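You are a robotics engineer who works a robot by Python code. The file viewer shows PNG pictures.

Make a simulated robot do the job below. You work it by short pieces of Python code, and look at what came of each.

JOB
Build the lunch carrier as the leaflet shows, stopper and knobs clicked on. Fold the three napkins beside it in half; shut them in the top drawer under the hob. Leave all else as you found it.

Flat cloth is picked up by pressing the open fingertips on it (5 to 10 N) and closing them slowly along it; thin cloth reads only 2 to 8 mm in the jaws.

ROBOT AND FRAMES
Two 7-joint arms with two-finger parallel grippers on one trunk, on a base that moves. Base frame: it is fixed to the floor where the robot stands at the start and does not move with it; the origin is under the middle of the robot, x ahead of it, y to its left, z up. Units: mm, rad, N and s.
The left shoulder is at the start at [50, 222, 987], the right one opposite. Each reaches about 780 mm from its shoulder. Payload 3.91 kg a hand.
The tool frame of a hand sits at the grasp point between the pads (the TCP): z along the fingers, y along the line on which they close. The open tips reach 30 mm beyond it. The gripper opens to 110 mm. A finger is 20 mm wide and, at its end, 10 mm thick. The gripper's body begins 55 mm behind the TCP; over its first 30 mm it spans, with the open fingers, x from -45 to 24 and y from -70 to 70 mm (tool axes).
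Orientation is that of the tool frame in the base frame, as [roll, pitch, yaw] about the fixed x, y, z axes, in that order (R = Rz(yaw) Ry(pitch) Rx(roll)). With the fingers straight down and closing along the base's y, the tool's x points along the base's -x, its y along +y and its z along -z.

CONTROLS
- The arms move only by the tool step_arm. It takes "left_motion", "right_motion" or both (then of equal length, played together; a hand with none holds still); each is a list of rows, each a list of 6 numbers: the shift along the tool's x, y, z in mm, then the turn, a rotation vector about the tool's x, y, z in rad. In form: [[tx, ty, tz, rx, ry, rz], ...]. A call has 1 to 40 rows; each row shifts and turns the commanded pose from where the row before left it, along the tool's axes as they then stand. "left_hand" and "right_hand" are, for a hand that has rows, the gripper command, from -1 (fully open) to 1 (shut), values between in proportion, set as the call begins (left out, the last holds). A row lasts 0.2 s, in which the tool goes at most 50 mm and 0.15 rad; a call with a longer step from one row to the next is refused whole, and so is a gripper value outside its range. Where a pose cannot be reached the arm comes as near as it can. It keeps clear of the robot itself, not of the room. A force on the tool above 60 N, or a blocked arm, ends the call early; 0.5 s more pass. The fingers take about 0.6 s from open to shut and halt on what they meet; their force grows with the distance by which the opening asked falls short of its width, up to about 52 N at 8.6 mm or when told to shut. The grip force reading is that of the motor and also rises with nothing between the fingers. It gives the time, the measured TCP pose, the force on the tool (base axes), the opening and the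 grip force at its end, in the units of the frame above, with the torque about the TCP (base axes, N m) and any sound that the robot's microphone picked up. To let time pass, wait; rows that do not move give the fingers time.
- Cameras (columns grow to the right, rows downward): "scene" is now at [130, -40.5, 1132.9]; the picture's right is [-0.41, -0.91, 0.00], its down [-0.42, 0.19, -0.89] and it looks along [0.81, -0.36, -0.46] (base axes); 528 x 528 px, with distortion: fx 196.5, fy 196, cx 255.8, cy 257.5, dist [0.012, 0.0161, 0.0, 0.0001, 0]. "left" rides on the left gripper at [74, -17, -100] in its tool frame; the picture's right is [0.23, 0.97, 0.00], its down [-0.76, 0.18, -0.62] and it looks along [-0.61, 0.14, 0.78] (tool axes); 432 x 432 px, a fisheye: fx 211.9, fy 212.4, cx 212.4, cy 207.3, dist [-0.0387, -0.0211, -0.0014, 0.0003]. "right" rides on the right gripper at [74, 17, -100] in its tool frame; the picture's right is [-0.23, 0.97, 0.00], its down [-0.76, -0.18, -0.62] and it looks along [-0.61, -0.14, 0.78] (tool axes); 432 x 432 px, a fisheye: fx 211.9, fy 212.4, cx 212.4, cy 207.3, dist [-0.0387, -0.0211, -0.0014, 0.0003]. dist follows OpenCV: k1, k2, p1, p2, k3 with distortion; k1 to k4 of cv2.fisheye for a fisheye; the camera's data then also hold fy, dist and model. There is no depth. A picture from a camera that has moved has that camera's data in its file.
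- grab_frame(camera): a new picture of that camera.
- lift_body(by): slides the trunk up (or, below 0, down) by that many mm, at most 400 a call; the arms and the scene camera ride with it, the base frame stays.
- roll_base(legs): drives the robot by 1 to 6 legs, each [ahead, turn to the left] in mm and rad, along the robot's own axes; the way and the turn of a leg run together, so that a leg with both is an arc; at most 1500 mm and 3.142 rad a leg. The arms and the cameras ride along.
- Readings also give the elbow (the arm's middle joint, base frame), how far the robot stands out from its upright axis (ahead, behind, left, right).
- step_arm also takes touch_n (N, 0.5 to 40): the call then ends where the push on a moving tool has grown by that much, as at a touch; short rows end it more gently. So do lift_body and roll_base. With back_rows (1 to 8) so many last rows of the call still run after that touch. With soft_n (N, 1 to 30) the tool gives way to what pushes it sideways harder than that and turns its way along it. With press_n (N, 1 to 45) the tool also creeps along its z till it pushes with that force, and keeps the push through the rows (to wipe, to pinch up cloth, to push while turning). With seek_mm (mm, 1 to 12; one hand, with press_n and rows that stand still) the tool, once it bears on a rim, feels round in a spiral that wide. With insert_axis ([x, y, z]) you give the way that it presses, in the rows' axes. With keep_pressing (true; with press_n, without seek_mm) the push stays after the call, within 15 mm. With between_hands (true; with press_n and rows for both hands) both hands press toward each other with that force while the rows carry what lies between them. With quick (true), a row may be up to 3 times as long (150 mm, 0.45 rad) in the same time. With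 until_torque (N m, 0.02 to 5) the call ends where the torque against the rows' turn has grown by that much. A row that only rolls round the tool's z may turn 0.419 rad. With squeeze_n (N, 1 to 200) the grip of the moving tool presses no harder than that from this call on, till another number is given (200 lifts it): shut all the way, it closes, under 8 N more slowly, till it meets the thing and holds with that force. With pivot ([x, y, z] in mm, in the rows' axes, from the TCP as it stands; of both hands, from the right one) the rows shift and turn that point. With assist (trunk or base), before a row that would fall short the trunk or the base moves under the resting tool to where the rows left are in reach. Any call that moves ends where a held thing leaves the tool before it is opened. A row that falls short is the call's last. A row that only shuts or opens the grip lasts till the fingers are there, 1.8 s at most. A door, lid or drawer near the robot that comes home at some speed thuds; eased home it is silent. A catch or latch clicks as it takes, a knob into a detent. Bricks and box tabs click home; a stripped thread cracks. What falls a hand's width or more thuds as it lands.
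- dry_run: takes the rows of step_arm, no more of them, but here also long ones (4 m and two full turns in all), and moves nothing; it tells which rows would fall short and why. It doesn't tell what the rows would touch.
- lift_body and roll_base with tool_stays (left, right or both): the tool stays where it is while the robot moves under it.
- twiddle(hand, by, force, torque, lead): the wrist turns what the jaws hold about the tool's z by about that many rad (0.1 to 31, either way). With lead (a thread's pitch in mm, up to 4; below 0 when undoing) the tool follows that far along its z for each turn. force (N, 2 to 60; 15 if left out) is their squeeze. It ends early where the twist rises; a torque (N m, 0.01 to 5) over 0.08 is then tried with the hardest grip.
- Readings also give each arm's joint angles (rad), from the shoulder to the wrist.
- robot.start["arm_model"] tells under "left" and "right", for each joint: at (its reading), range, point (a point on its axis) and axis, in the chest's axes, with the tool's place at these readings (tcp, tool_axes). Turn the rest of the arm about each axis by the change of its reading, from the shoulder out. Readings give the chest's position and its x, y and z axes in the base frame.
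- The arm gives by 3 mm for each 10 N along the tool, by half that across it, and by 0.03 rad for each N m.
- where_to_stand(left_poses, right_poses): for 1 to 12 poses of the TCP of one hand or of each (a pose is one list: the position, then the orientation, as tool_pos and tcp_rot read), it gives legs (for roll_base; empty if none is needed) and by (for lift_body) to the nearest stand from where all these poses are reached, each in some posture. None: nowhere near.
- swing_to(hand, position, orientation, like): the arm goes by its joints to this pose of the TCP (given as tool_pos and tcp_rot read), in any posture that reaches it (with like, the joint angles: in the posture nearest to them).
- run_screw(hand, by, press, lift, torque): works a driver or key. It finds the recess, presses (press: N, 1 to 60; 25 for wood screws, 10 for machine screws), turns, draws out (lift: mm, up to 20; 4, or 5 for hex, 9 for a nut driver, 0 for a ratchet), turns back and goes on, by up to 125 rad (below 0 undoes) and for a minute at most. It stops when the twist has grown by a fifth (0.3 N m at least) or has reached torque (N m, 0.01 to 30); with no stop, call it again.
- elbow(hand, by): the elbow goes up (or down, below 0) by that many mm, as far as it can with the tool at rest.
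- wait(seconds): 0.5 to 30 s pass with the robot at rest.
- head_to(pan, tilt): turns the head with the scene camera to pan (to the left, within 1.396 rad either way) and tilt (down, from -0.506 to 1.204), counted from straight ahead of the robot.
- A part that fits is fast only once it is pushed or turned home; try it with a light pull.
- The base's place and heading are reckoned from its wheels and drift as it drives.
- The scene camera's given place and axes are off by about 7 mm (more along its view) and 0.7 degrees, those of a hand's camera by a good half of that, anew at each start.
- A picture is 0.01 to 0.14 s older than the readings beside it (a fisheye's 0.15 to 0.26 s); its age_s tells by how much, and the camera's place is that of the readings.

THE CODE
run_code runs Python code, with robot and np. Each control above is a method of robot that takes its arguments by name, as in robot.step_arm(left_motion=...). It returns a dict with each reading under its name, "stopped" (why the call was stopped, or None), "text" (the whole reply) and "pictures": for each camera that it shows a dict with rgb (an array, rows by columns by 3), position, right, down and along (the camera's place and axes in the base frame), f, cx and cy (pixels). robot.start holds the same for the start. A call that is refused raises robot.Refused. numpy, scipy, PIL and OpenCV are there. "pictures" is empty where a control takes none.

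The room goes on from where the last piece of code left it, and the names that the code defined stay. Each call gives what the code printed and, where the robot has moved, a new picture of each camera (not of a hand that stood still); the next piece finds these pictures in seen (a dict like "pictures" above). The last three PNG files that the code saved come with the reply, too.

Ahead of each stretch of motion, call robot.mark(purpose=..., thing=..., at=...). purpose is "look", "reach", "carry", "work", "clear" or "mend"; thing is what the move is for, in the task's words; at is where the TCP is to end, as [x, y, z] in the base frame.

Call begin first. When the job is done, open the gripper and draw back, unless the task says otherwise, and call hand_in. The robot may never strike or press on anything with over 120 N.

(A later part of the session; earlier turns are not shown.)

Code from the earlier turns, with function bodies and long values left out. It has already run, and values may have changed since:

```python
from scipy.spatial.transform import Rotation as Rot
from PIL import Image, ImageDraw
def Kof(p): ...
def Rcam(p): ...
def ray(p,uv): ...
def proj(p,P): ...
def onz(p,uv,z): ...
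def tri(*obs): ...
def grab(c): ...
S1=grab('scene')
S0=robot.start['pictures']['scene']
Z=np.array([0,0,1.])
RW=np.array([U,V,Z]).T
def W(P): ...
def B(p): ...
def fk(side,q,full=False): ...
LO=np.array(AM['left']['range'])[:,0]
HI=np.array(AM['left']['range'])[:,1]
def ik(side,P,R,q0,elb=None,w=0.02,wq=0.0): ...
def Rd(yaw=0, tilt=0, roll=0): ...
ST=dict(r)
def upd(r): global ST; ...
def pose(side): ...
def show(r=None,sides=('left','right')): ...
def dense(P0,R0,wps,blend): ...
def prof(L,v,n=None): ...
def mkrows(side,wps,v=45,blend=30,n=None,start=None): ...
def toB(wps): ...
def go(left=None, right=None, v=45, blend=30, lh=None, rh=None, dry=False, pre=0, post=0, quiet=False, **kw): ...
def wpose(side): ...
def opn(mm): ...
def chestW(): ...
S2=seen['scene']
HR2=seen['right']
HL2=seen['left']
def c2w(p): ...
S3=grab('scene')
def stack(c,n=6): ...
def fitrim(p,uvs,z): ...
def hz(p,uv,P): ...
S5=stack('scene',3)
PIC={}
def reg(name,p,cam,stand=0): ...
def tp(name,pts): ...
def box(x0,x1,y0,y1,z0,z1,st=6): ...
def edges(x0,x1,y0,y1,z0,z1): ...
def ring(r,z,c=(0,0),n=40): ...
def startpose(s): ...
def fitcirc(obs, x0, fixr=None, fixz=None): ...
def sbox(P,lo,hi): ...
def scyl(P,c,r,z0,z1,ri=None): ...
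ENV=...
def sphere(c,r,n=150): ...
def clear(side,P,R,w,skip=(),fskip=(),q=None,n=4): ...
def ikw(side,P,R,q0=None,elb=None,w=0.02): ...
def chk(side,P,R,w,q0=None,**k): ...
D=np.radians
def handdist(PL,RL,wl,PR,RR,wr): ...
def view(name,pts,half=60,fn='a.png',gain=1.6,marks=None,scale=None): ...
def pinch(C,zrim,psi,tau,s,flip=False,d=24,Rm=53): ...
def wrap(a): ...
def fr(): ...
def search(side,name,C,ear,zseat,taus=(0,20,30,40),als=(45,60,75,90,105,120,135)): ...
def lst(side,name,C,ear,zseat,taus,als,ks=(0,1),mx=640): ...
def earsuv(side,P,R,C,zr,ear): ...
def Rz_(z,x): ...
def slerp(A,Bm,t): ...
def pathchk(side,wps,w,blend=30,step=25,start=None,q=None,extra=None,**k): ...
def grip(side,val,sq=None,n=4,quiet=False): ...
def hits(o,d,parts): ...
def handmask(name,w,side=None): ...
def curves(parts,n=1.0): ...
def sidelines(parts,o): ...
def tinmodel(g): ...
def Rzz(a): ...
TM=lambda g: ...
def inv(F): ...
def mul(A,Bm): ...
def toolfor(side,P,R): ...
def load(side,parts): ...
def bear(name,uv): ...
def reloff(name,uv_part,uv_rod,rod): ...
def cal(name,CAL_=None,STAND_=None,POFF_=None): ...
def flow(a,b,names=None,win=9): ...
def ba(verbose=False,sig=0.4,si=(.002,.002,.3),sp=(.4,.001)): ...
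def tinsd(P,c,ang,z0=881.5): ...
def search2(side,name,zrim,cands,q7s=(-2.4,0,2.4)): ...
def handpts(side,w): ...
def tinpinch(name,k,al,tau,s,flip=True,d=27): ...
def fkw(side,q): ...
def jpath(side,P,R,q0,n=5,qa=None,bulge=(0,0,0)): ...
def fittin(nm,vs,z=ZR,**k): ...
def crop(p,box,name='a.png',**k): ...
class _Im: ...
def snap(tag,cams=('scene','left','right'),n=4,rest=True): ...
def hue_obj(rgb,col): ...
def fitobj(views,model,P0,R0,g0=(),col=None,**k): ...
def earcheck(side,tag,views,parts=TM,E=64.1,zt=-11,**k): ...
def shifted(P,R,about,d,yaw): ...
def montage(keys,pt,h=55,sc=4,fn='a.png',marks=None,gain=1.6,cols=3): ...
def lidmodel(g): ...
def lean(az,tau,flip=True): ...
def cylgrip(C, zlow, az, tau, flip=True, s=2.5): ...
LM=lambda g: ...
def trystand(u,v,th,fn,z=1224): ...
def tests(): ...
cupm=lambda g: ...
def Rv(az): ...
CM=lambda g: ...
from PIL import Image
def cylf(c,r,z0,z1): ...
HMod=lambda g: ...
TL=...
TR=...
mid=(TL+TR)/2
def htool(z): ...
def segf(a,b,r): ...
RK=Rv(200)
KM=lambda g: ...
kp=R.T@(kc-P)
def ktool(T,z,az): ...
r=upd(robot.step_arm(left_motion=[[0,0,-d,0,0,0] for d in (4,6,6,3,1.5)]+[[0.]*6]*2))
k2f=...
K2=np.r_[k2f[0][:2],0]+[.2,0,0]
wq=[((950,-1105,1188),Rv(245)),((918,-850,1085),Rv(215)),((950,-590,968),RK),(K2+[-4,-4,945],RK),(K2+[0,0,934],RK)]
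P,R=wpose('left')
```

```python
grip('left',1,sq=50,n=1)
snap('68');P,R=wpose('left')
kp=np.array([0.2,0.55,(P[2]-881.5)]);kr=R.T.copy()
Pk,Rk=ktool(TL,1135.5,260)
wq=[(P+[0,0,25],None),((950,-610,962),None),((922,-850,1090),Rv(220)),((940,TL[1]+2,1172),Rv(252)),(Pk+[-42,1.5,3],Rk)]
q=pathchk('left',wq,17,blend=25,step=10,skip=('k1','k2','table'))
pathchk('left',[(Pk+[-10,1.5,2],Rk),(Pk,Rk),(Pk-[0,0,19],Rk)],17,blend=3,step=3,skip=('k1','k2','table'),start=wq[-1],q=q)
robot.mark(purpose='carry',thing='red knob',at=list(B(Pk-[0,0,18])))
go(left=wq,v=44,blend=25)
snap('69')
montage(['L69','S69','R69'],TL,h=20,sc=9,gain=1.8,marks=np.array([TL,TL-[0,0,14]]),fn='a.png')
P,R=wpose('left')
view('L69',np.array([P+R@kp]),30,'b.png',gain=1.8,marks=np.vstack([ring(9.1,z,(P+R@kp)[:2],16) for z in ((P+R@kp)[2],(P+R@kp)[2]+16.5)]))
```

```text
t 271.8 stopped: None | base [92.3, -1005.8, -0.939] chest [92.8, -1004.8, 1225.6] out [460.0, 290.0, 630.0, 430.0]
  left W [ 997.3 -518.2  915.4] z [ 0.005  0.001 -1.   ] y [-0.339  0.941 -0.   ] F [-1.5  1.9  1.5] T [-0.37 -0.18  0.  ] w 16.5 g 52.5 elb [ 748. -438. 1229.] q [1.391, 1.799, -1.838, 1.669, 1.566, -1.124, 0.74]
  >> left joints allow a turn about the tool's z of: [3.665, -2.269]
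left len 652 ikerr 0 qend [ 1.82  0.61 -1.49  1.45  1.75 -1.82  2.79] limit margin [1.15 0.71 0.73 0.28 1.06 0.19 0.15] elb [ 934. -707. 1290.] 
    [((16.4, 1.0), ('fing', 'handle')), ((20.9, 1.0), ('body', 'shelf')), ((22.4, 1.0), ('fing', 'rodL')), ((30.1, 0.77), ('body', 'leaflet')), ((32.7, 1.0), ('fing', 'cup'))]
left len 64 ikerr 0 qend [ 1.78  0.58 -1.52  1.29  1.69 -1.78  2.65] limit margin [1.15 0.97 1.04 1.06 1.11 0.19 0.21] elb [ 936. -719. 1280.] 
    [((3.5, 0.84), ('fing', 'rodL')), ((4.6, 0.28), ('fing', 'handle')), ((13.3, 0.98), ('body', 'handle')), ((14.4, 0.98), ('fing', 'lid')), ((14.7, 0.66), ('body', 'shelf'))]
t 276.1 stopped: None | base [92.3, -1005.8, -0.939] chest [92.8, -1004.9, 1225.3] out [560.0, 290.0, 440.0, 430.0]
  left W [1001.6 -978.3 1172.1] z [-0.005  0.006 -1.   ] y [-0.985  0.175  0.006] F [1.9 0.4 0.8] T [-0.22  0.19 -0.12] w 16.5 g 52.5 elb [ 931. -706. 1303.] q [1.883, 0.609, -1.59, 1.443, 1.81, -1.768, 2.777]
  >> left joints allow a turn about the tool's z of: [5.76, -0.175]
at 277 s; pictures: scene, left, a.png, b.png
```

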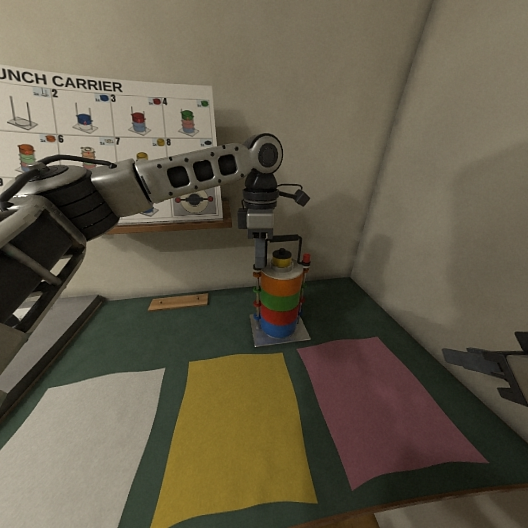

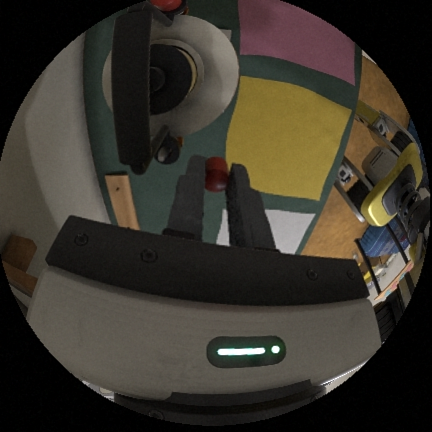

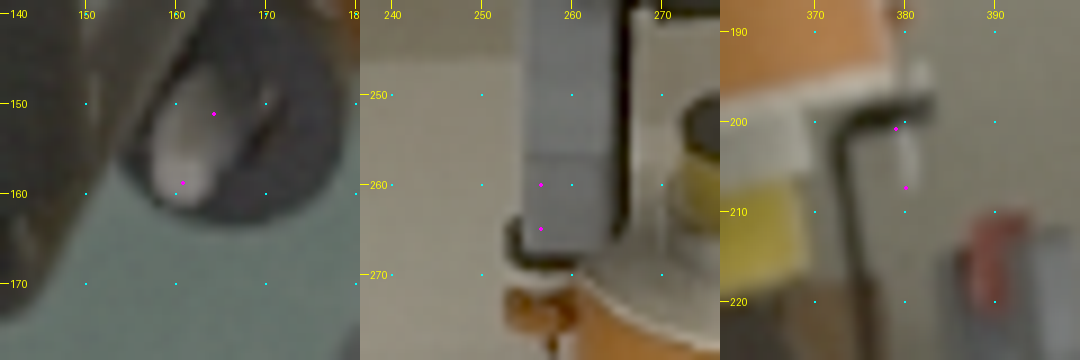

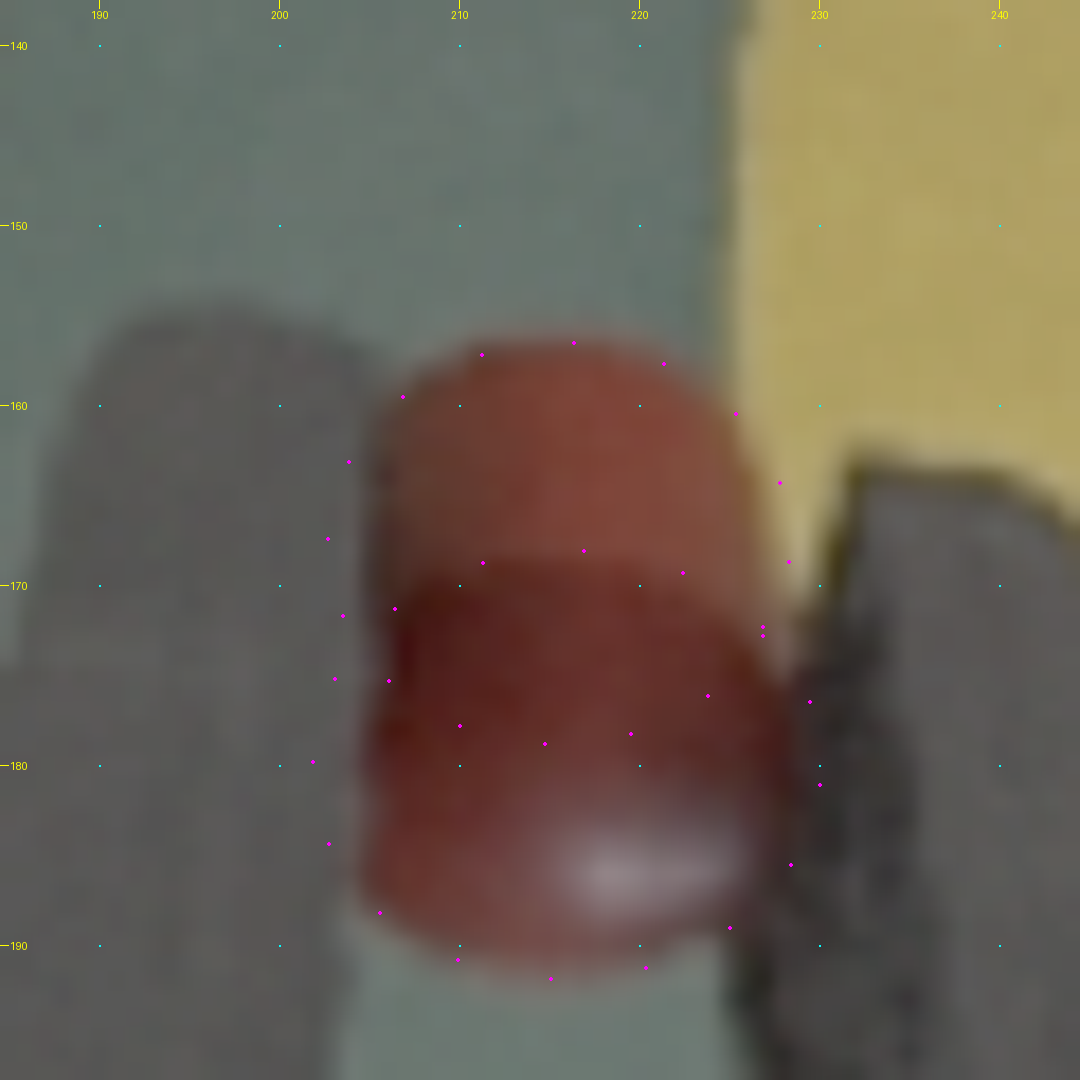

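```python
kp[1]=0.1
Pk,Rk=ktool(TL,1134,260)
r=go(left=[(Pk+[-12,2,3],Rk),(Pk,Rk)],v=12,blend=4,touch_n=8)
if r['stopped'] is None:
    go(left=[ktool(TL,1130,260),ktool(TL,1112,260)],v=3.5,blend=1,touch_n=7)
snap('70')
P,R=wpose('left');print(P+R@kp-TL)
montage(['L70','S70','R70'],TL,h=25,sc=7,gain=1.8,fn='a.png')
```

```text
t 278.7 stopped: None | base [92.3, -1005.8, -0.939] chest [92.8, -1004.9, 1225.3] out [590.0, 290.0, 430.0, 430.0]
  left W [1041.6 -979.  1168.1] z [ 0.004  0.004 -1.   ] y [-0.984  0.177 -0.004] F [ 1.1 -0.6  1.1] T [ 0.03  0.07 -0.14] w 16.5 g 52.1 elb [ 932. -719. 1299.] q [1.859, 0.569, -1.597, 1.269, 1.759, -1.768, 2.635]
  >> left joints allow a turn about the tool's z of: [5.585, -0.349]
t 280.8 stopped: stopped in row 8 (left hand): the force on the tool changed by as much as was asked; the commanded pose now lies on the row's line, as far along as the tool got | base [92.3, -1005.8, -0.939] chest [92.7, -1004.8, 1225.2] out [590.0, 290.0, 430.0, 430.0]
  left W [1041.9 -979.7 1152.5] z [ 0.006  0.001 -1.   ] y [-0.984  0.177 -0.006] F [ 0.6 -0.5  2.3] T [ 0.05  0.1  -0.1 ] w 16.5 g 52.0 elb [ 933. -717. 1291.] q [1.827, 0.579, -1.599, 1.292, 1.742, -1.738, 2.644]
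  >> left joints allow a turn about the tool's z of: [5.585, -0.349]
  >> stopped in row 8 (left hand): the force on the tool changed by as much as was asked; the commanded pose now lies on the row's line, as far along as the tool got
[-0.179 -0.551 -9.934]
at 281 s; pictures: scene, left, a.png
```

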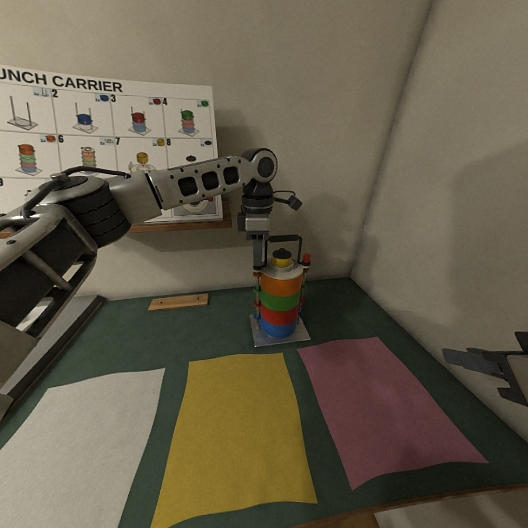

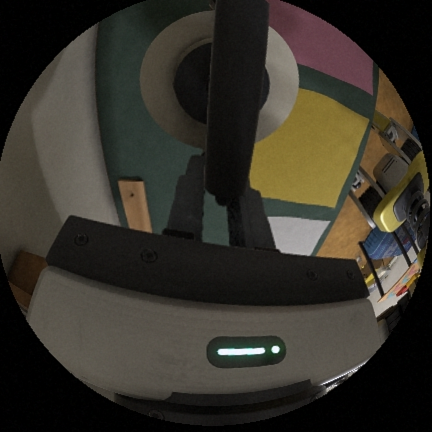

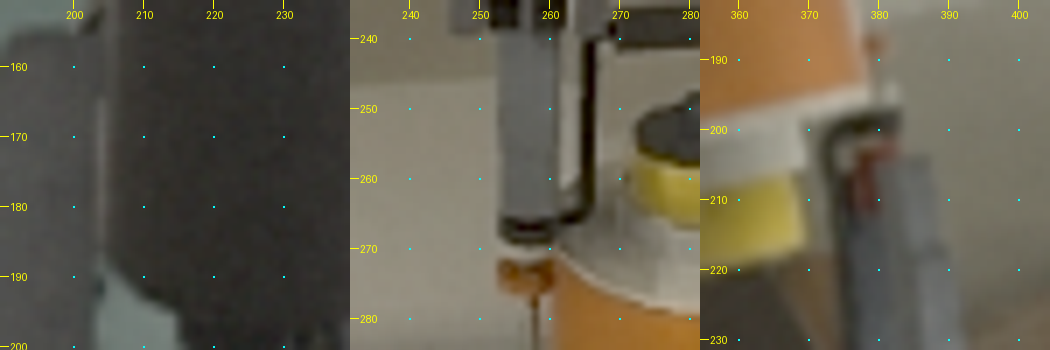

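```python
robot.mark(purpose='work',thing='red knob',at=list(B(P-[0,0,2])))
r=upd(robot.step_arm(left_motion=[[0.]*6]*6,press_n=36));show(r,['left'])
P,R=wpose('left');print(P+R@kp-TL)
if 'snap' in r['text']:
    r=upd(robot.step_arm(left_motion=[[0,0,-d,0,0,0] for d in (4,6,6,3,1.5)]+[[0.]*6]*2));show(r,['left'])
    P,R=wpose('left');print(P+R@kp-TL)
```

```text
t 282.7 stopped: None | base [92.3, -1005.8, -0.939] chest [90.8, -1003.1, 1225.4] out [590.0, 290.0, 430.0, 430.0]
  left W [1041.7 -979.3 1151.2] z [ 0.017 -0.007 -1.   ] y [-0.985  0.173 -0.018] F [ 2.4  1.7 35.2] T [ 0.17 -0.07 -0.03] w 16.5 g 51.6 elb [ 934. -716. 1288.] q [1.817, 0.585, -1.592, 1.297, 1.728, -1.728, 2.648]
  >> left joints allow a turn about the tool's z of: [5.585, -0.349]
  >> heard: snap
[  0.134  -0.559 -11.229]
t 284.2 stopped: None | base [92.3, -1005.8, -0.939] chest [92.9, -1004.9, 1225.2] out [590.0, 290.0, 430.0, 430.0]
  left W [1042.2 -979.7 1151.2] z [ 0.001  0.004 -1.   ] y [-0.985  0.173 -0.   ] F [-0.8  0.2 -1.7] T [-0.15 -0.2  -0.06] w 16.5 g 52.0 elb [ 934. -718. 1288.] q [1.817, 0.578, -1.585, 1.288, 1.735, -1.747, 2.646]
  >> left joints allow a turn about the tool's z of: [5.585, -0.349]
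[  0.122  -0.621 -11.234]
at 284 s; pictures: scene
```

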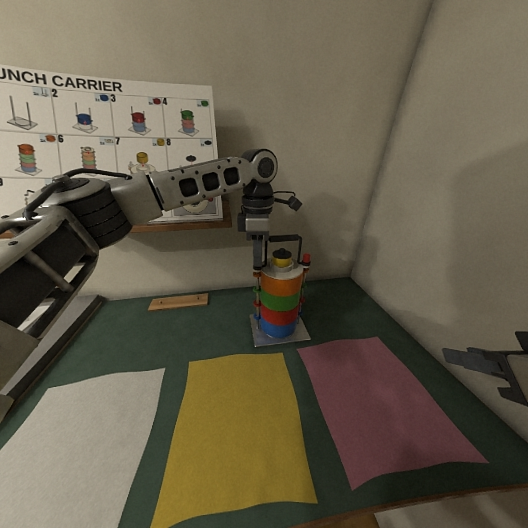

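```python
wq=[(P+[0,1,19],None),(P+[-12,3,23],None),(P+[-60,4,23],None),((930,-965,1165),Rv(235))]
pathchk('left',wq,28,blend=5,step=4,skip=('k1','k2','rodL'))
robot.mark(purpose='clear',thing='red knob',at=list(B([930,-965,1165])))
go(left=wq,v=20,blend=5,lh=opn(28),pre=2)
snap('71')
montage(['L71','S71','R71'],np.r_[mid[:2],1130],h=60,sc=3,gain=1.8,fn='a.png')
```

```text
left len 228 ikerr 0 qend [ 1.85  0.69 -1.5   1.77  1.84 -1.77  2.6 ] limit margin [1.1  0.97 0.98 0.74 1.03 0.22 0.16] elb [ 931. -683. 1294.] 
    [((5.0, 0.21), ('fing', 'handle')), ((14.0, 0.0), ('body', 'handle')), ((14.2, 0.12), ('body', 'shelf')), ((15.2, 0.0), ('fing', 'lid')), ((27.3, 0.18), ('fing', 'cup'))]
t 287.8 stopped: None | base [92.3, -1005.8, -0.939] chest [92.8, -1004.8, 1225.1] out [480.0, 290.0, 460.0, 430.0]
  left W [ 929.9 -964.2 1166.3] z [ 0.002  0.004 -1.   ] y [-0.817  0.576  0.   ] F [1.6 0.1 2.1] T [-0.06  0.18  0.04] w 28.4 g 0.0 elb [ 928. -681. 1304.] q [1.901, 0.693, -1.56, 1.773, 1.864, -1.737, 2.59]
  >> left joints allow a turn about the tool's z of: [5.585, -0.349]
at 288 s; pictures: scene, left, a.png
```

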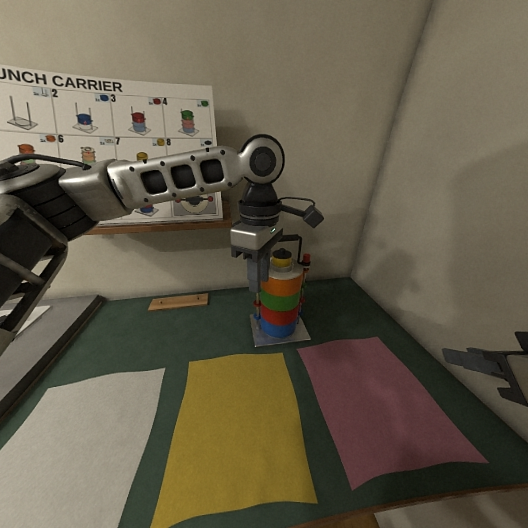

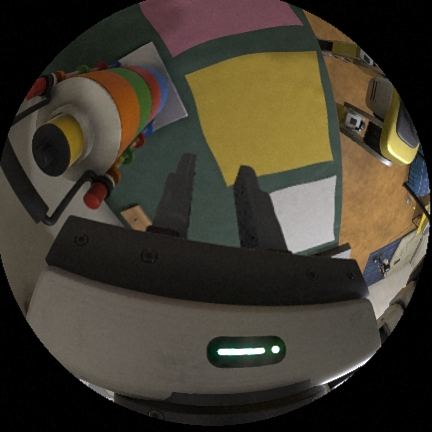

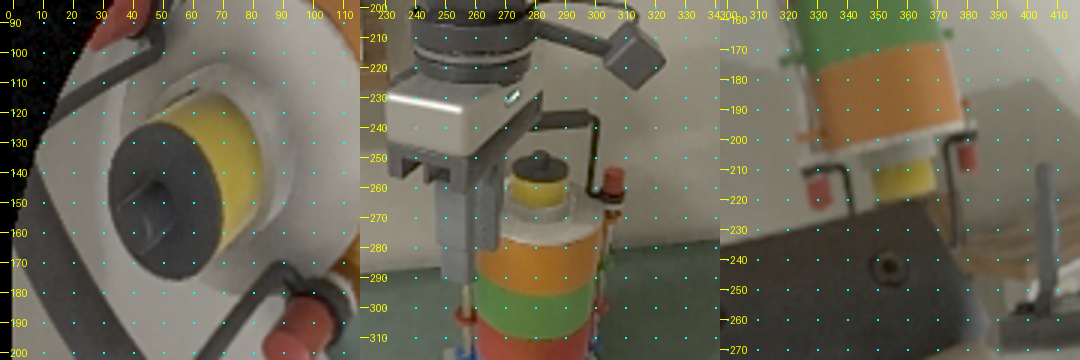

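```python
for n,p in (('a',S0),('b',S1),('c',S3)):
    crop(p,(0,0,528,528),n+'.png',scale=2,gain=1.4);print(W(p['position']),RW.T@p['along'])
for p in (S2,HR2,HL2,S5): print(W(p['position']),RW.T@p['along'])
```

```text
[ 135.34    14.947 1132.9  ] [ 0.887 -0.01  -0.461]
[ 111.338  -51.746 1145.9  ] [ 0.696 -0.632 -0.342]
[ 111.298  -51.654 1381.7  ] [ 0.696 -0.632 -0.342]
[ 111.418  -51.929 1380.2  ] [ 0.695 -0.632 -0.343]
[ 363.513  -73.155 1117.9  ] [ 0.906  0.242 -0.348]
[ 194.184  317.312 1118.7  ] [ 0.792  0.499 -0.35 ]
[ 458.623 -821.707 1312.4  ] [ 0.405 -0.058 -0.913]
at 288 s; pictures: a.png, b.png, c.png
```

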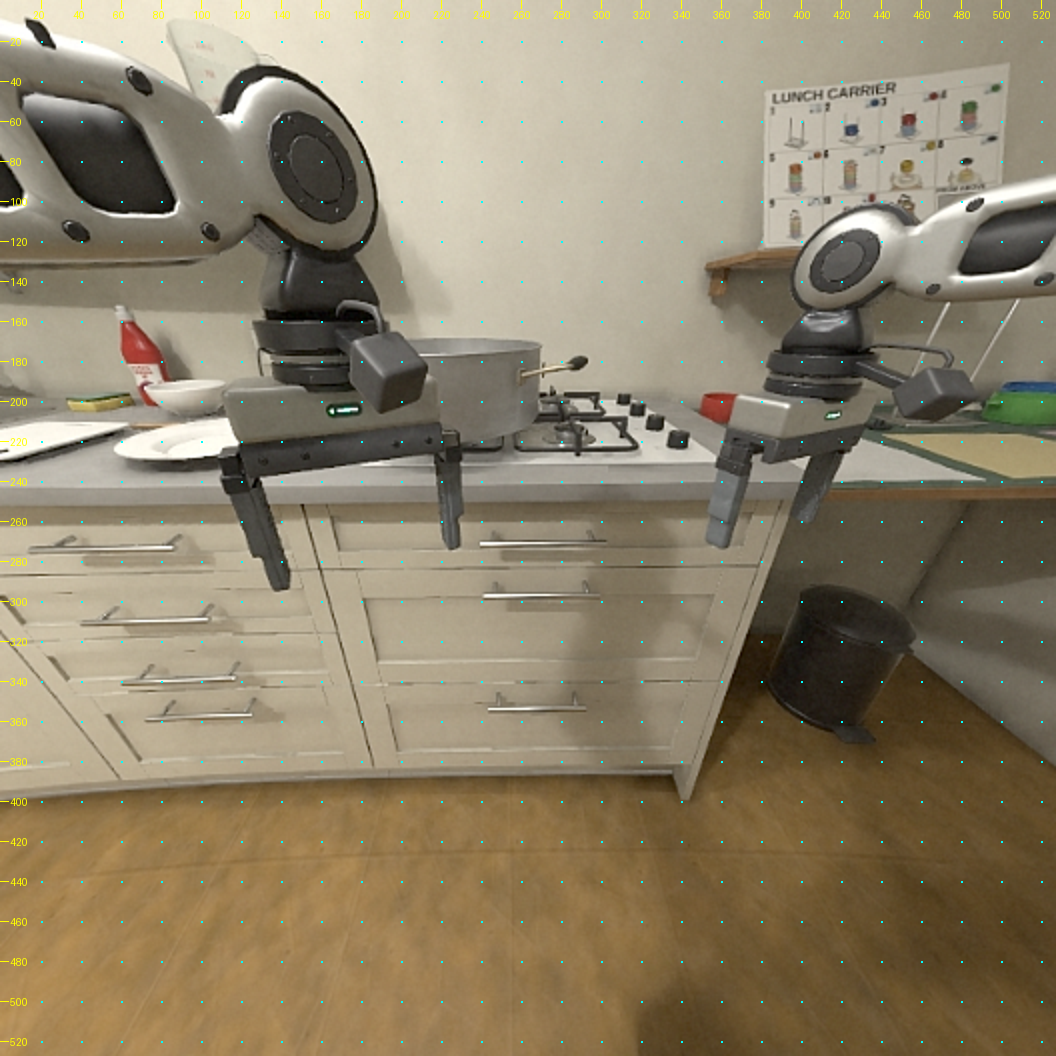

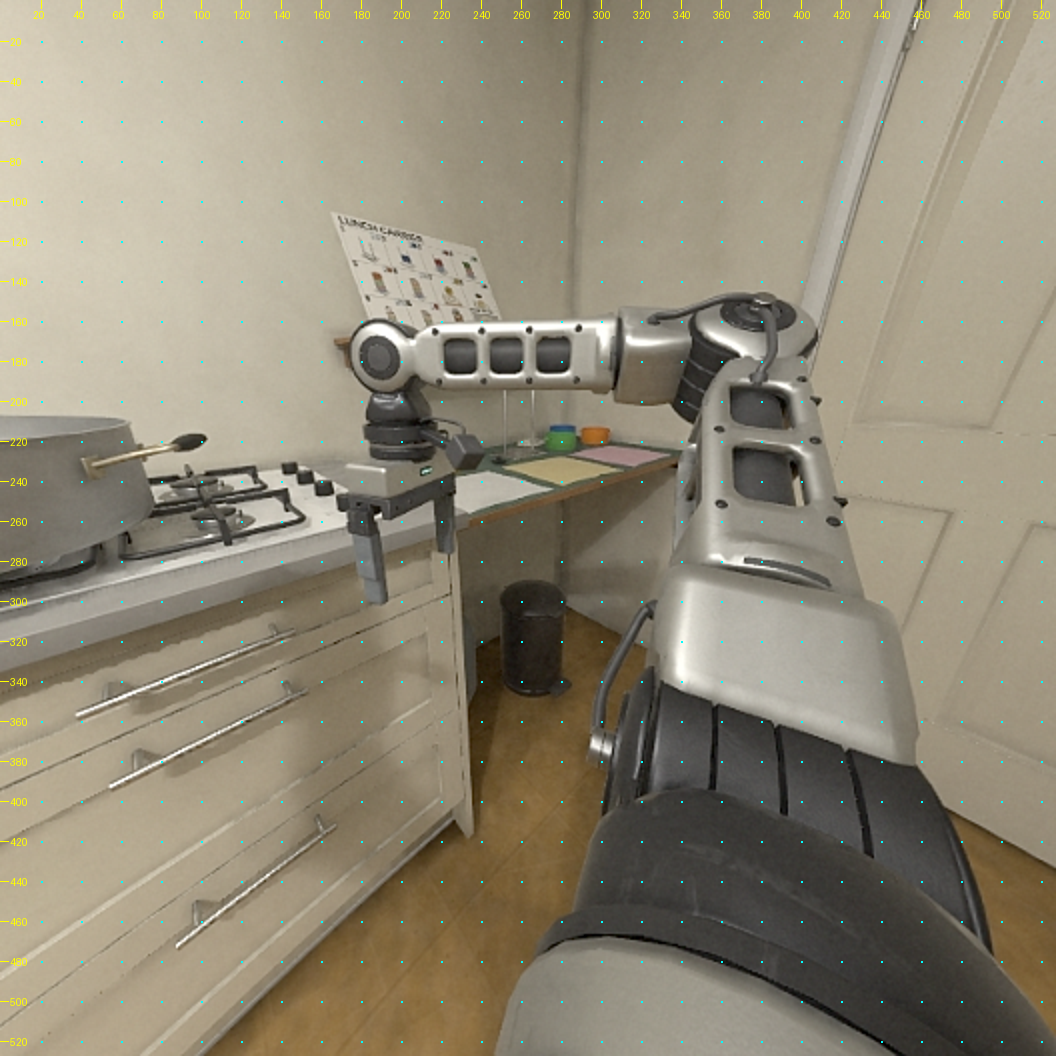

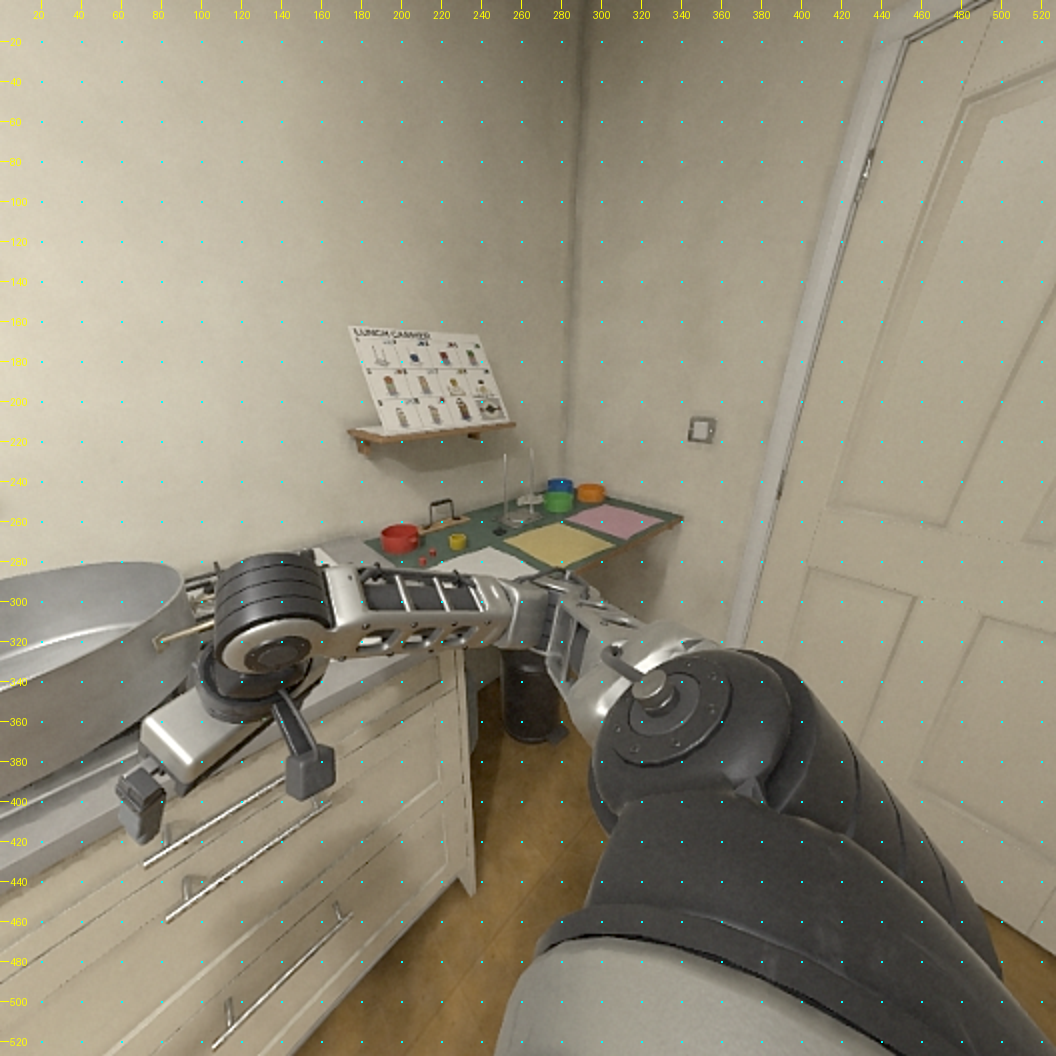

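```python
for n,p,c in (('S0',S0,'scene'),('S1',S1,'scene'),('S3',S3,'scene'),('S2',S2,'scene')):
    reg(n,p,c)
crop(S0,(140,235,410,360),'a.png',scale=4,gain=1.2)
crop(S1,(20,255,240,405),'b.png',scale=5,gain=1.2)
crop(S3,(50,310,250,480),'c.png',scale=5,gain=1.2)
```

```text
at 288 s; pictures: a.png, b.png, c.png
```

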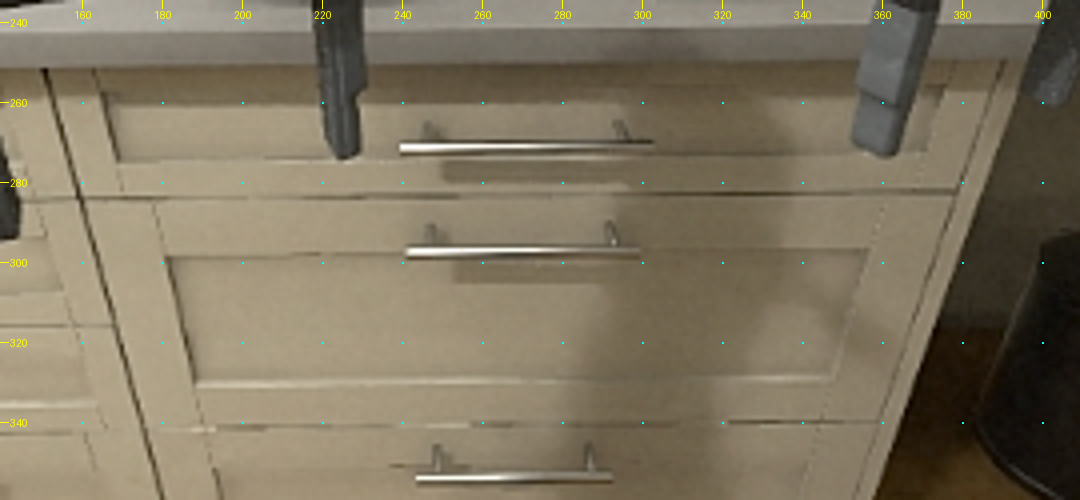

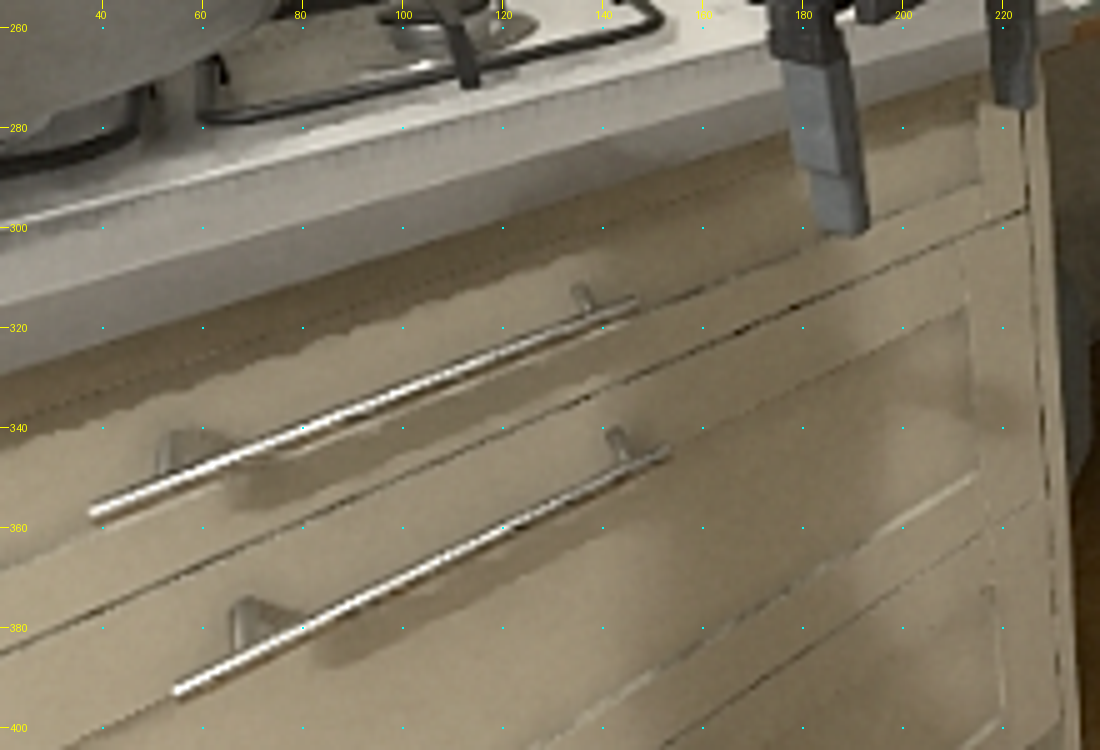

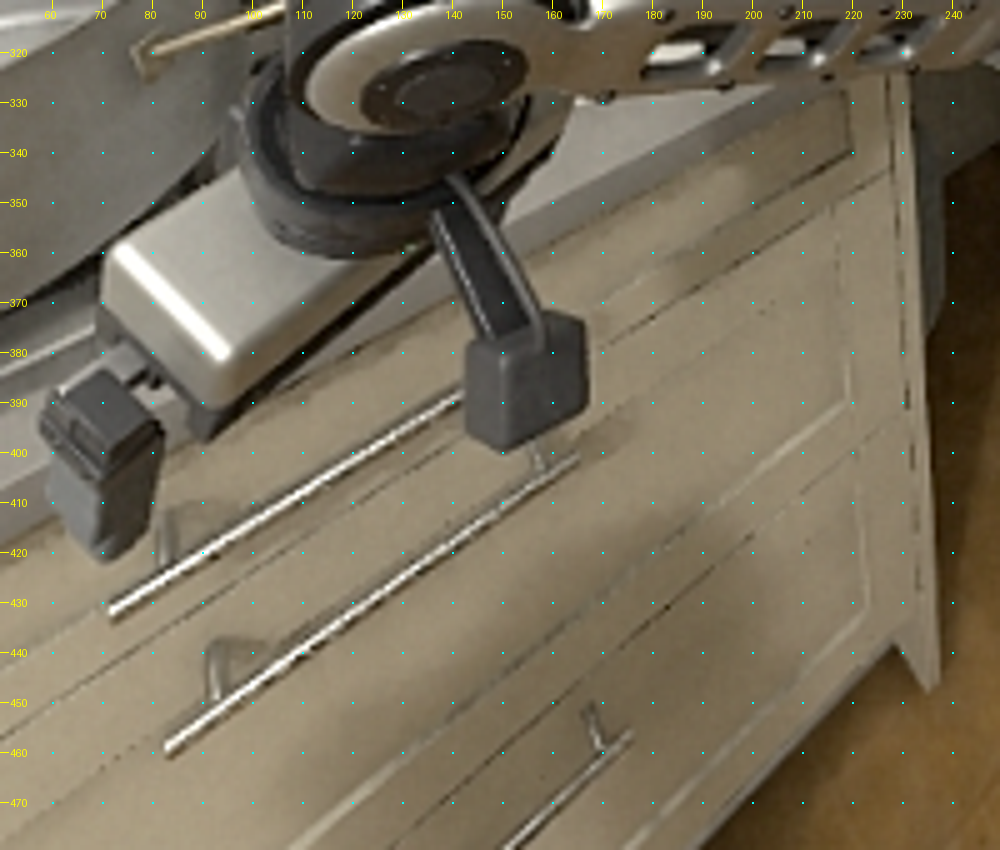

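```python
def T3(**k): return tri(*[(cal(n),uv) for n,uv in k.items()])
print('h1 left',T3(S0=(239.2,271.4),S1=(37.8,357.3),S3=(71.6,431.7)))
print('h1 right',T3(S0=(302.8,270.8),S1=(146.6,315.0)))
print('h2 left',T3(S0=(240.7,297.4),S1=(54.3,392.8),S3=(82.6,459.5)))
print('h2 right',T3(S0=(299.5,297),S1=(153,344.7),S3=(165.3,401.3)))
print('post base L',T3(S0=(246.5,266),S1=(53,342),S3=(83.5,412.5)))
print('drawer BR',T3(S0=(379,281.7),S1=(225,296.4),S3=(228,343.5)))
def onu(p,uv,u):
    d=ray(p,uv);return p['position']+d*(u-p['position'][0])/d[0]
def onv(p,uv,v):
    d=ray(p,uv);return p['position']+d*(v-p['position'][1])/d[1]
for uv in [(159,284),(379,281.7),(150.5,251.5),(390,249.5),(270,241),(270,250.5)]:
    print(uv,[onu(cal('S0'),uv,u).round() for u in (665,690)])
print('switch',[onv(cal('S3'),uv,-1428).round() for uv in [(343,208),(357,222)]],'door frame',onv(cal('S3'),(381,232),-1428).round())
```

```text
h1 left (array([668.46 ,  65.701, 806.118]), [0.3, 0.2, 0.5])
h1 right (array([ 655.452, -133.545,  812.28 ]), [0.1, 0.1])
h2 left (array([662.1  ,  65.123, 707.219]), [0.4, 0.4, 0.6])
h2 right (array([ 655.289, -132.241,  709.602]), [0.3, 0.1, 0.3])
post base L (array([700.972,  43.986, 808.072]), [0.7, 0.9, 0.2])
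drawer BR (array([ 690.886, -409.351,  740.244]), [0.4, 0.4, 0.2])
(159, 284) [array([665., 325., 765.]), array([690., 340., 748.])]
(379, 281.7) [array([ 665., -390.,  760.]), array([ 690., -409.,  742.])]
(150.5, 251.5) [array([665., 322., 882.]), array([690., 337., 870.])]
(390, 249.5) [array([ 665., -389.,  876.]), array([ 690., -409.,  864.])]
(270, 241) [array([665., -30., 910.]), array([690., -32., 899.])]
(270, 250.5) [array([665., -31., 879.]), array([690., -33., 867.])]
switch [array([  732., -1428.,  1227.]), array([  626., -1428.,  1144.])] door frame [  477. -1428.  1100.]
at 288 s; pictures: none, as the robot has not moved
```

```python
import cv2
def ortho(name,u0,u1,v0,v1,z,s=1.0):
    p=cal(name);us=np.arange(u1,u0,-1/s);vs=np.arange(v1,v0,-1/s)
    VV,UU=np.meshgrid(vs,us);uv=proj(p,np.c_[UU.ravel(),VV.ravel(),np.full(UU.size,z)]).reshape(*UU.shape,2).astype(np.float32)
    return cv2.remap(np.clip(PIC[name]['rgb'],0,255).astype(np.uint8),uv[...,0],uv[...,1],cv2.INTER_CUBIC)
def oview(names,box,z,s=1.0,fn='a.png',gain=1.5,marks=None,step=50,horiz=False):
    u0,u1,v0,v1=box;ims=[]
    for n in names:
        a=ortho(n,u0,u1,v0,v1,z,s);a=(255*(a/255.)**(1/gain)).astype(np.uint8);im=Image.fromarray(a);d=ImageDraw.Draw(im)
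        for v in range(int(np.ceil(v0/step))*step,int(v1),step):
            d.text(((v1-v)*s-12,1),str(v),fill='yellow')
            for u in range(int(np.ceil(u0/step))*step,int(u1),step):
                X=(v1-v)*s;Y=(u1-u)*s;d.line([(X-2,Y),(X+2,Y)],fill='cyan');d.line([(X,Y-2),(X,Y+2)],fill='cyan')
        for u in range(int(np.ceil(u0/step))*step,int(u1),step): d.text((1,(u1-u)*s-5),str(u),fill='yellow')
        if marks is not None:
            for m in marks:
                X=(v1-m[1])*s;Y=(u1-m[0])*s;d.ellipse([X-2,Y-2,X+2,Y+2],fill='magenta')
        ims.append(np.array(im))
    Image.fromarray(np.hstack(ims) if horiz else np.vstack(ims)).save(fn)
oview(['S71','L71','L69'],(660,1020,-1440,-420),883,1.1)
print(LO,HI)
for s in('left','right'): print([c2w(x).round() for x in fk(s,np.array(ST[s+'_joint angles']),True)[2]])
```

```text
[-1.152 -0.401 -2.566  0.035 -2.862 -2.007 -3.002] [2.967 2.566 2.566 2.513 2.862 2.007 3.002]
[array([ 610., -772., 1225.]), array([ 642., -717., 1225.]), array([ 727., -700., 1247.]), array([ 928., -681., 1304.]), array([ 941., -772., 1324.]), array([ 930., -965., 1356.]), array([ 930., -964., 1301.])]
[array([  451., -1045.,  1225.]), array([  419., -1101.,  1225.]), array([  425., -1154.,  1154.]), array([  458., -1287.,   996.]), array([  520., -1284.,  1066.]), array([  625., -1249.,  1228.]), array([  664., -1253.,  1189.])]
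at 288 s; pictures: a.png
```

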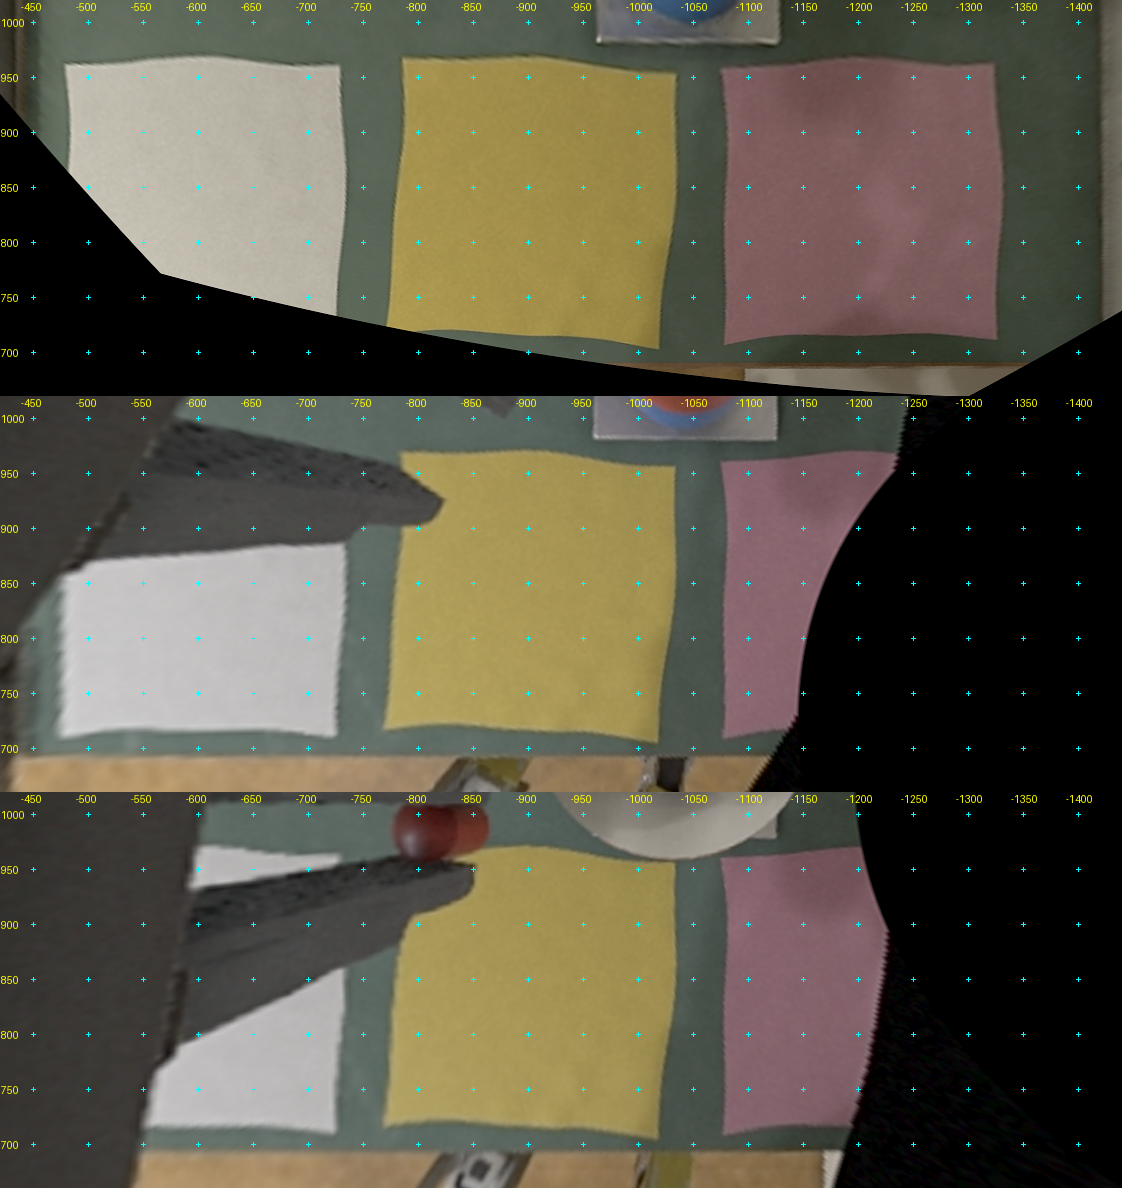

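```python
for k in ('k1','k2'): ENV.pop(k,None)
def boxf(lo,hi):
    lo=np.array(lo,float);hi=np.array(hi,float)
    def f(X):
        d=np.maximum(lo-X,X-hi);return np.linalg.norm(np.maximum(d,0),axis=1)+np.minimum(d.max(1),0)
    return f
ENV['switch']=boxf((620,-1440,1135),(740,-1412,1235))
ENV['carrier']=cylf((1041.6,-1043),58,881,1155)
def Rf(side,lean=0,yaw=0):
    # closing along u, camera outward; lean>0: fingers point away from the robot
    return Rzz(D(yaw))@Rot.from_euler('y',-D(lean)).as_matrix()@Rv(90 if side=='left' else 270)
def family(side,P,R,w=40):
    c,Rc=chestW();sh=c2w(fk(side,np.zeros(7),True)[2][1]);wr=np.array(P)-190*R[:,2];ax=(wr-sh)/np.linalg.norm(wr-sh)
    up=Z-ax*ax[2];up/=np.linalg.norm(up);out=np.cross(up,ax)*(1 if side=='left' else -1)
    q=np.array([1.4,1.1,-1.7,1.7,1.4,-1.3,0.])
    res=[]
    for a in (90,70,50,30,10,110,130,150,170):
        if a==110: q=np.array([1.4,1.1,-1.7,1.7,1.4,-1.3,0.])
        e0=(sh+wr)/2+200*(np.cos(D(a))*up+np.sin(D(a))*out)
        q,ep,er,e=ikw(side,P,R,q,elb=e0,w=0.01)
        res.append((a,ep,er,q.round(2),e,np.minimum(q-LO,HI-q).min().round(2),clear(side,P,R,w,q=q,skip=('table',),n=2)))
    for r_ in sorted(res,key=lambda t:t[0]): print(*r_)
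for P,R in (((838,-1288,912),Rf('right')),((870,-1288,1050),Rf('right')),((735,-1288,915),Rf('right',30))):
    print(P);family('right',np.array(P,float),R)
```

```text
(838, -1288, 912)
10 0.0 0.0 [ 1.86  0.31 -2.55  1.39  2.15 -0.82 -1.39] [  621. -1310.  1291.] 0.02 [(25.3, 'cam', 'side'), (51.8, 'elbow', 'switch')]
30 0.0 0.0 [ 1.86  0.31 -2.55  1.39  2.15 -0.82 -1.39] [  621. -1310.  1291.] 0.02 [(25.3, 'cam', 'side'), (51.8, 'elbow', 'switch')]
50 0.0 0.0 [ 1.78  0.4  -2.37  1.39  1.96 -0.93 -1.32] [  606. -1329.  1269.] 0.2 [(25.3, 'cam', 'side'), (27.0, 'elbow', 'switch')]
70 0.0 0.0 [ 1.58  0.53 -2.01  1.39  1.66 -1.15 -1.26] [  582. -1351.  1219.] 0.56 [(6.9, 'elbow', 'switch'), (12.2, 'elbow', 'side')]
90 0.0 0.0 [ 1.33  0.58 -1.6   1.39  1.4  -1.37 -1.27] [  563. -1354.  1162.] 0.63 [(9.0, 'elbow', 'side'), (15.5, 'elbow', 'switch')]
110 0.0 0.0 [ 1.07  0.54 -1.2   1.39  1.14 -1.59 -1.33] [  554. -1338.  1105.] 0.42 [(24.7, 'elbow', 'side'), (25.3, 'cam', 'side')]
130 0.0 0.0 [ 0.86  0.42 -0.83  1.39  0.86 -1.78 -1.46] [  554. -1305.  1055.] 0.23 [(25.3, 'cam', 'side'), (57.4, 'elbow', 'side')]
150 0.0 0.0 [ 0.72  0.25 -0.51  1.39  0.54 -1.93 -1.64] [  563. -1260.  1018.] 0.08 [(25.3, 'cam', 'side'), (86.2, 'wrist', 'side')]
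170 0.0 0.0 [ 0.66  0.12 -0.32  1.39  0.31 -1.99 -1.78] [  574. -1225.  1003.] 0.02 [(25.3, 'cam', 'side'), (86.2, 'wrist', 'side')]
(870, -1288, 1050)
10 0.0 0.0 [ 2.13  0.24 -2.55  1.31  2.42 -1.07 -1.54] [  610. -1282.  1365.] 0.02 [(25.3, 'cam', 'side'), (80.5, 'elbow', 'side')]
30 0.0 0.0 [ 2.13  0.24 -2.55  1.31  2.42 -1.07 -1.54] [  610. -1282.  1365.] 0.02 [(25.3, 'cam', 'side'), (80.5, 'elbow', 'side')]
50 0.0 0.0 [ 2.02  0.36 -2.31  1.31  2.17 -1.19 -1.43] [  599. -1310.  1337.] 0.25 [(25.3, 'cam', 'side'), (52.5, 'elbow', 'side')]
70 0.0 0.0 [ 1.83  0.47 -1.96  1.31  1.87 -1.38 -1.33] [  590. -1337.  1288.] 0.61 [(25.3, 'cam', 'side'), (25.9, 'elbow', 'side')]
90 0.0 0.0 [ 1.6   0.51 -1.57  1.31  1.59 -1.59 -1.3 ] [  587. -1347.  1233.] 0.41 [(9.3, 'elbow', 'switch'), (16.2, 'elbow', 'side')]
110 0.0 0.0 [ 1.37  0.47 -1.18  1.31  1.31 -1.81 -1.32] [  593. -1338.  1177.] 0.2 [(14.3, 'elbow', 'switch'), (24.6, 'elbow', 'side')]
130 0.0 0.0 [ 1.19  0.37 -0.85  1.31  1.04 -1.99 -1.4 ] [  603. -1316.  1133.] 0.02 [(25.3, 'cam', 'side'), (31.6, 'elbow', 'switch')]
150 0.0 0.0 [ 1.19  0.37 -0.85  1.31  1.04 -1.99 -1.4 ] [  603. -1316.  1133.] 0.02 [(25.3, 'cam', 'side'), (31.6, 'elbow', 'switch')]
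170 0.0 0.0 [ 1.19  0.37 -0.85  1.31  1.04 -1.99 -1.4 ] [  603. -1316.  1133.] 0.02 [(25.3, 'cam', 'side'), (31.6, 'elbow', 'switch')]
(735, -1288, 915)
10 0.0 0.0 [ 1.9   0.97 -2.55  2.11  0.74 -0.51 -0.49] [  448. -1395.  1267.] 0.02 [(-31.9, 'elbow', 'side'), (-11.4, 'fore', 'side')]
30 0.0 0.0 [ 1.9   0.97 -2.55  2.11  0.74 -0.51 -0.49] [  448. -1395.  1267.] 0.02 [(-31.9, 'elbow', 'side'), (-11.4, 'fore', 'side')]
50 0.0 0.0 [ 1.9   0.97 -2.55  2.11  0.74 -0.51 -0.49] [  448. -1395.  1267.] 0.02 [(-31.9, 'elbow', 'side'), (-11.4, 'fore', 'side')]
70 0.0 0.0 [ 1.64  1.11 -2.2   2.11  0.85 -0.65 -0.74] [  416. -1399.  1223.] 0.36 [(-36.2, 'elbow', 'side'), (-15.7, 'fore', 'side')]
90 0.0 0.0 [ 0.92  1.18 -1.37  2.11  0.89 -0.89 -1.03] [  377. -1386.  1148.] 0.41 [(-23.2, 'elbow', 'side'), (-2.7, 'fore', 'side')]
110 0.0 0.0 [ 0.36  1.02 -0.68  2.11  0.85 -1.13 -1.26] [  358. -1350.  1074.] 0.41 [(12.3, 'elbow', 'side'), (25.3, 'cam', 'side')]
130 0.0 0.0 [ 0.13  0.75 -0.32  2.11  0.76 -1.35 -1.49] [  360. -1297.  1008.] 0.41 [(25.3, 'cam', 'side'), (66.0, 'elbow', 'side')]
150 0.0 0.0 [ 0.06  0.46 -0.1   2.11  0.62 -1.54 -1.73] [  384. -1231.   959.] 0.41 [(25.3, 'cam', 'side'), (82.1, 'wrist', 'switch')]
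170 0.0 0.0 [ 0.06  0.16  0.09  2.11  0.44 -1.7  -1.99] [  425. -1162.   933.] 0.31 [(25.3, 'cam', 'side'), (82.1, 'wrist', 'switch')]
at 288 s; pictures: none, as the robot has not moved
```

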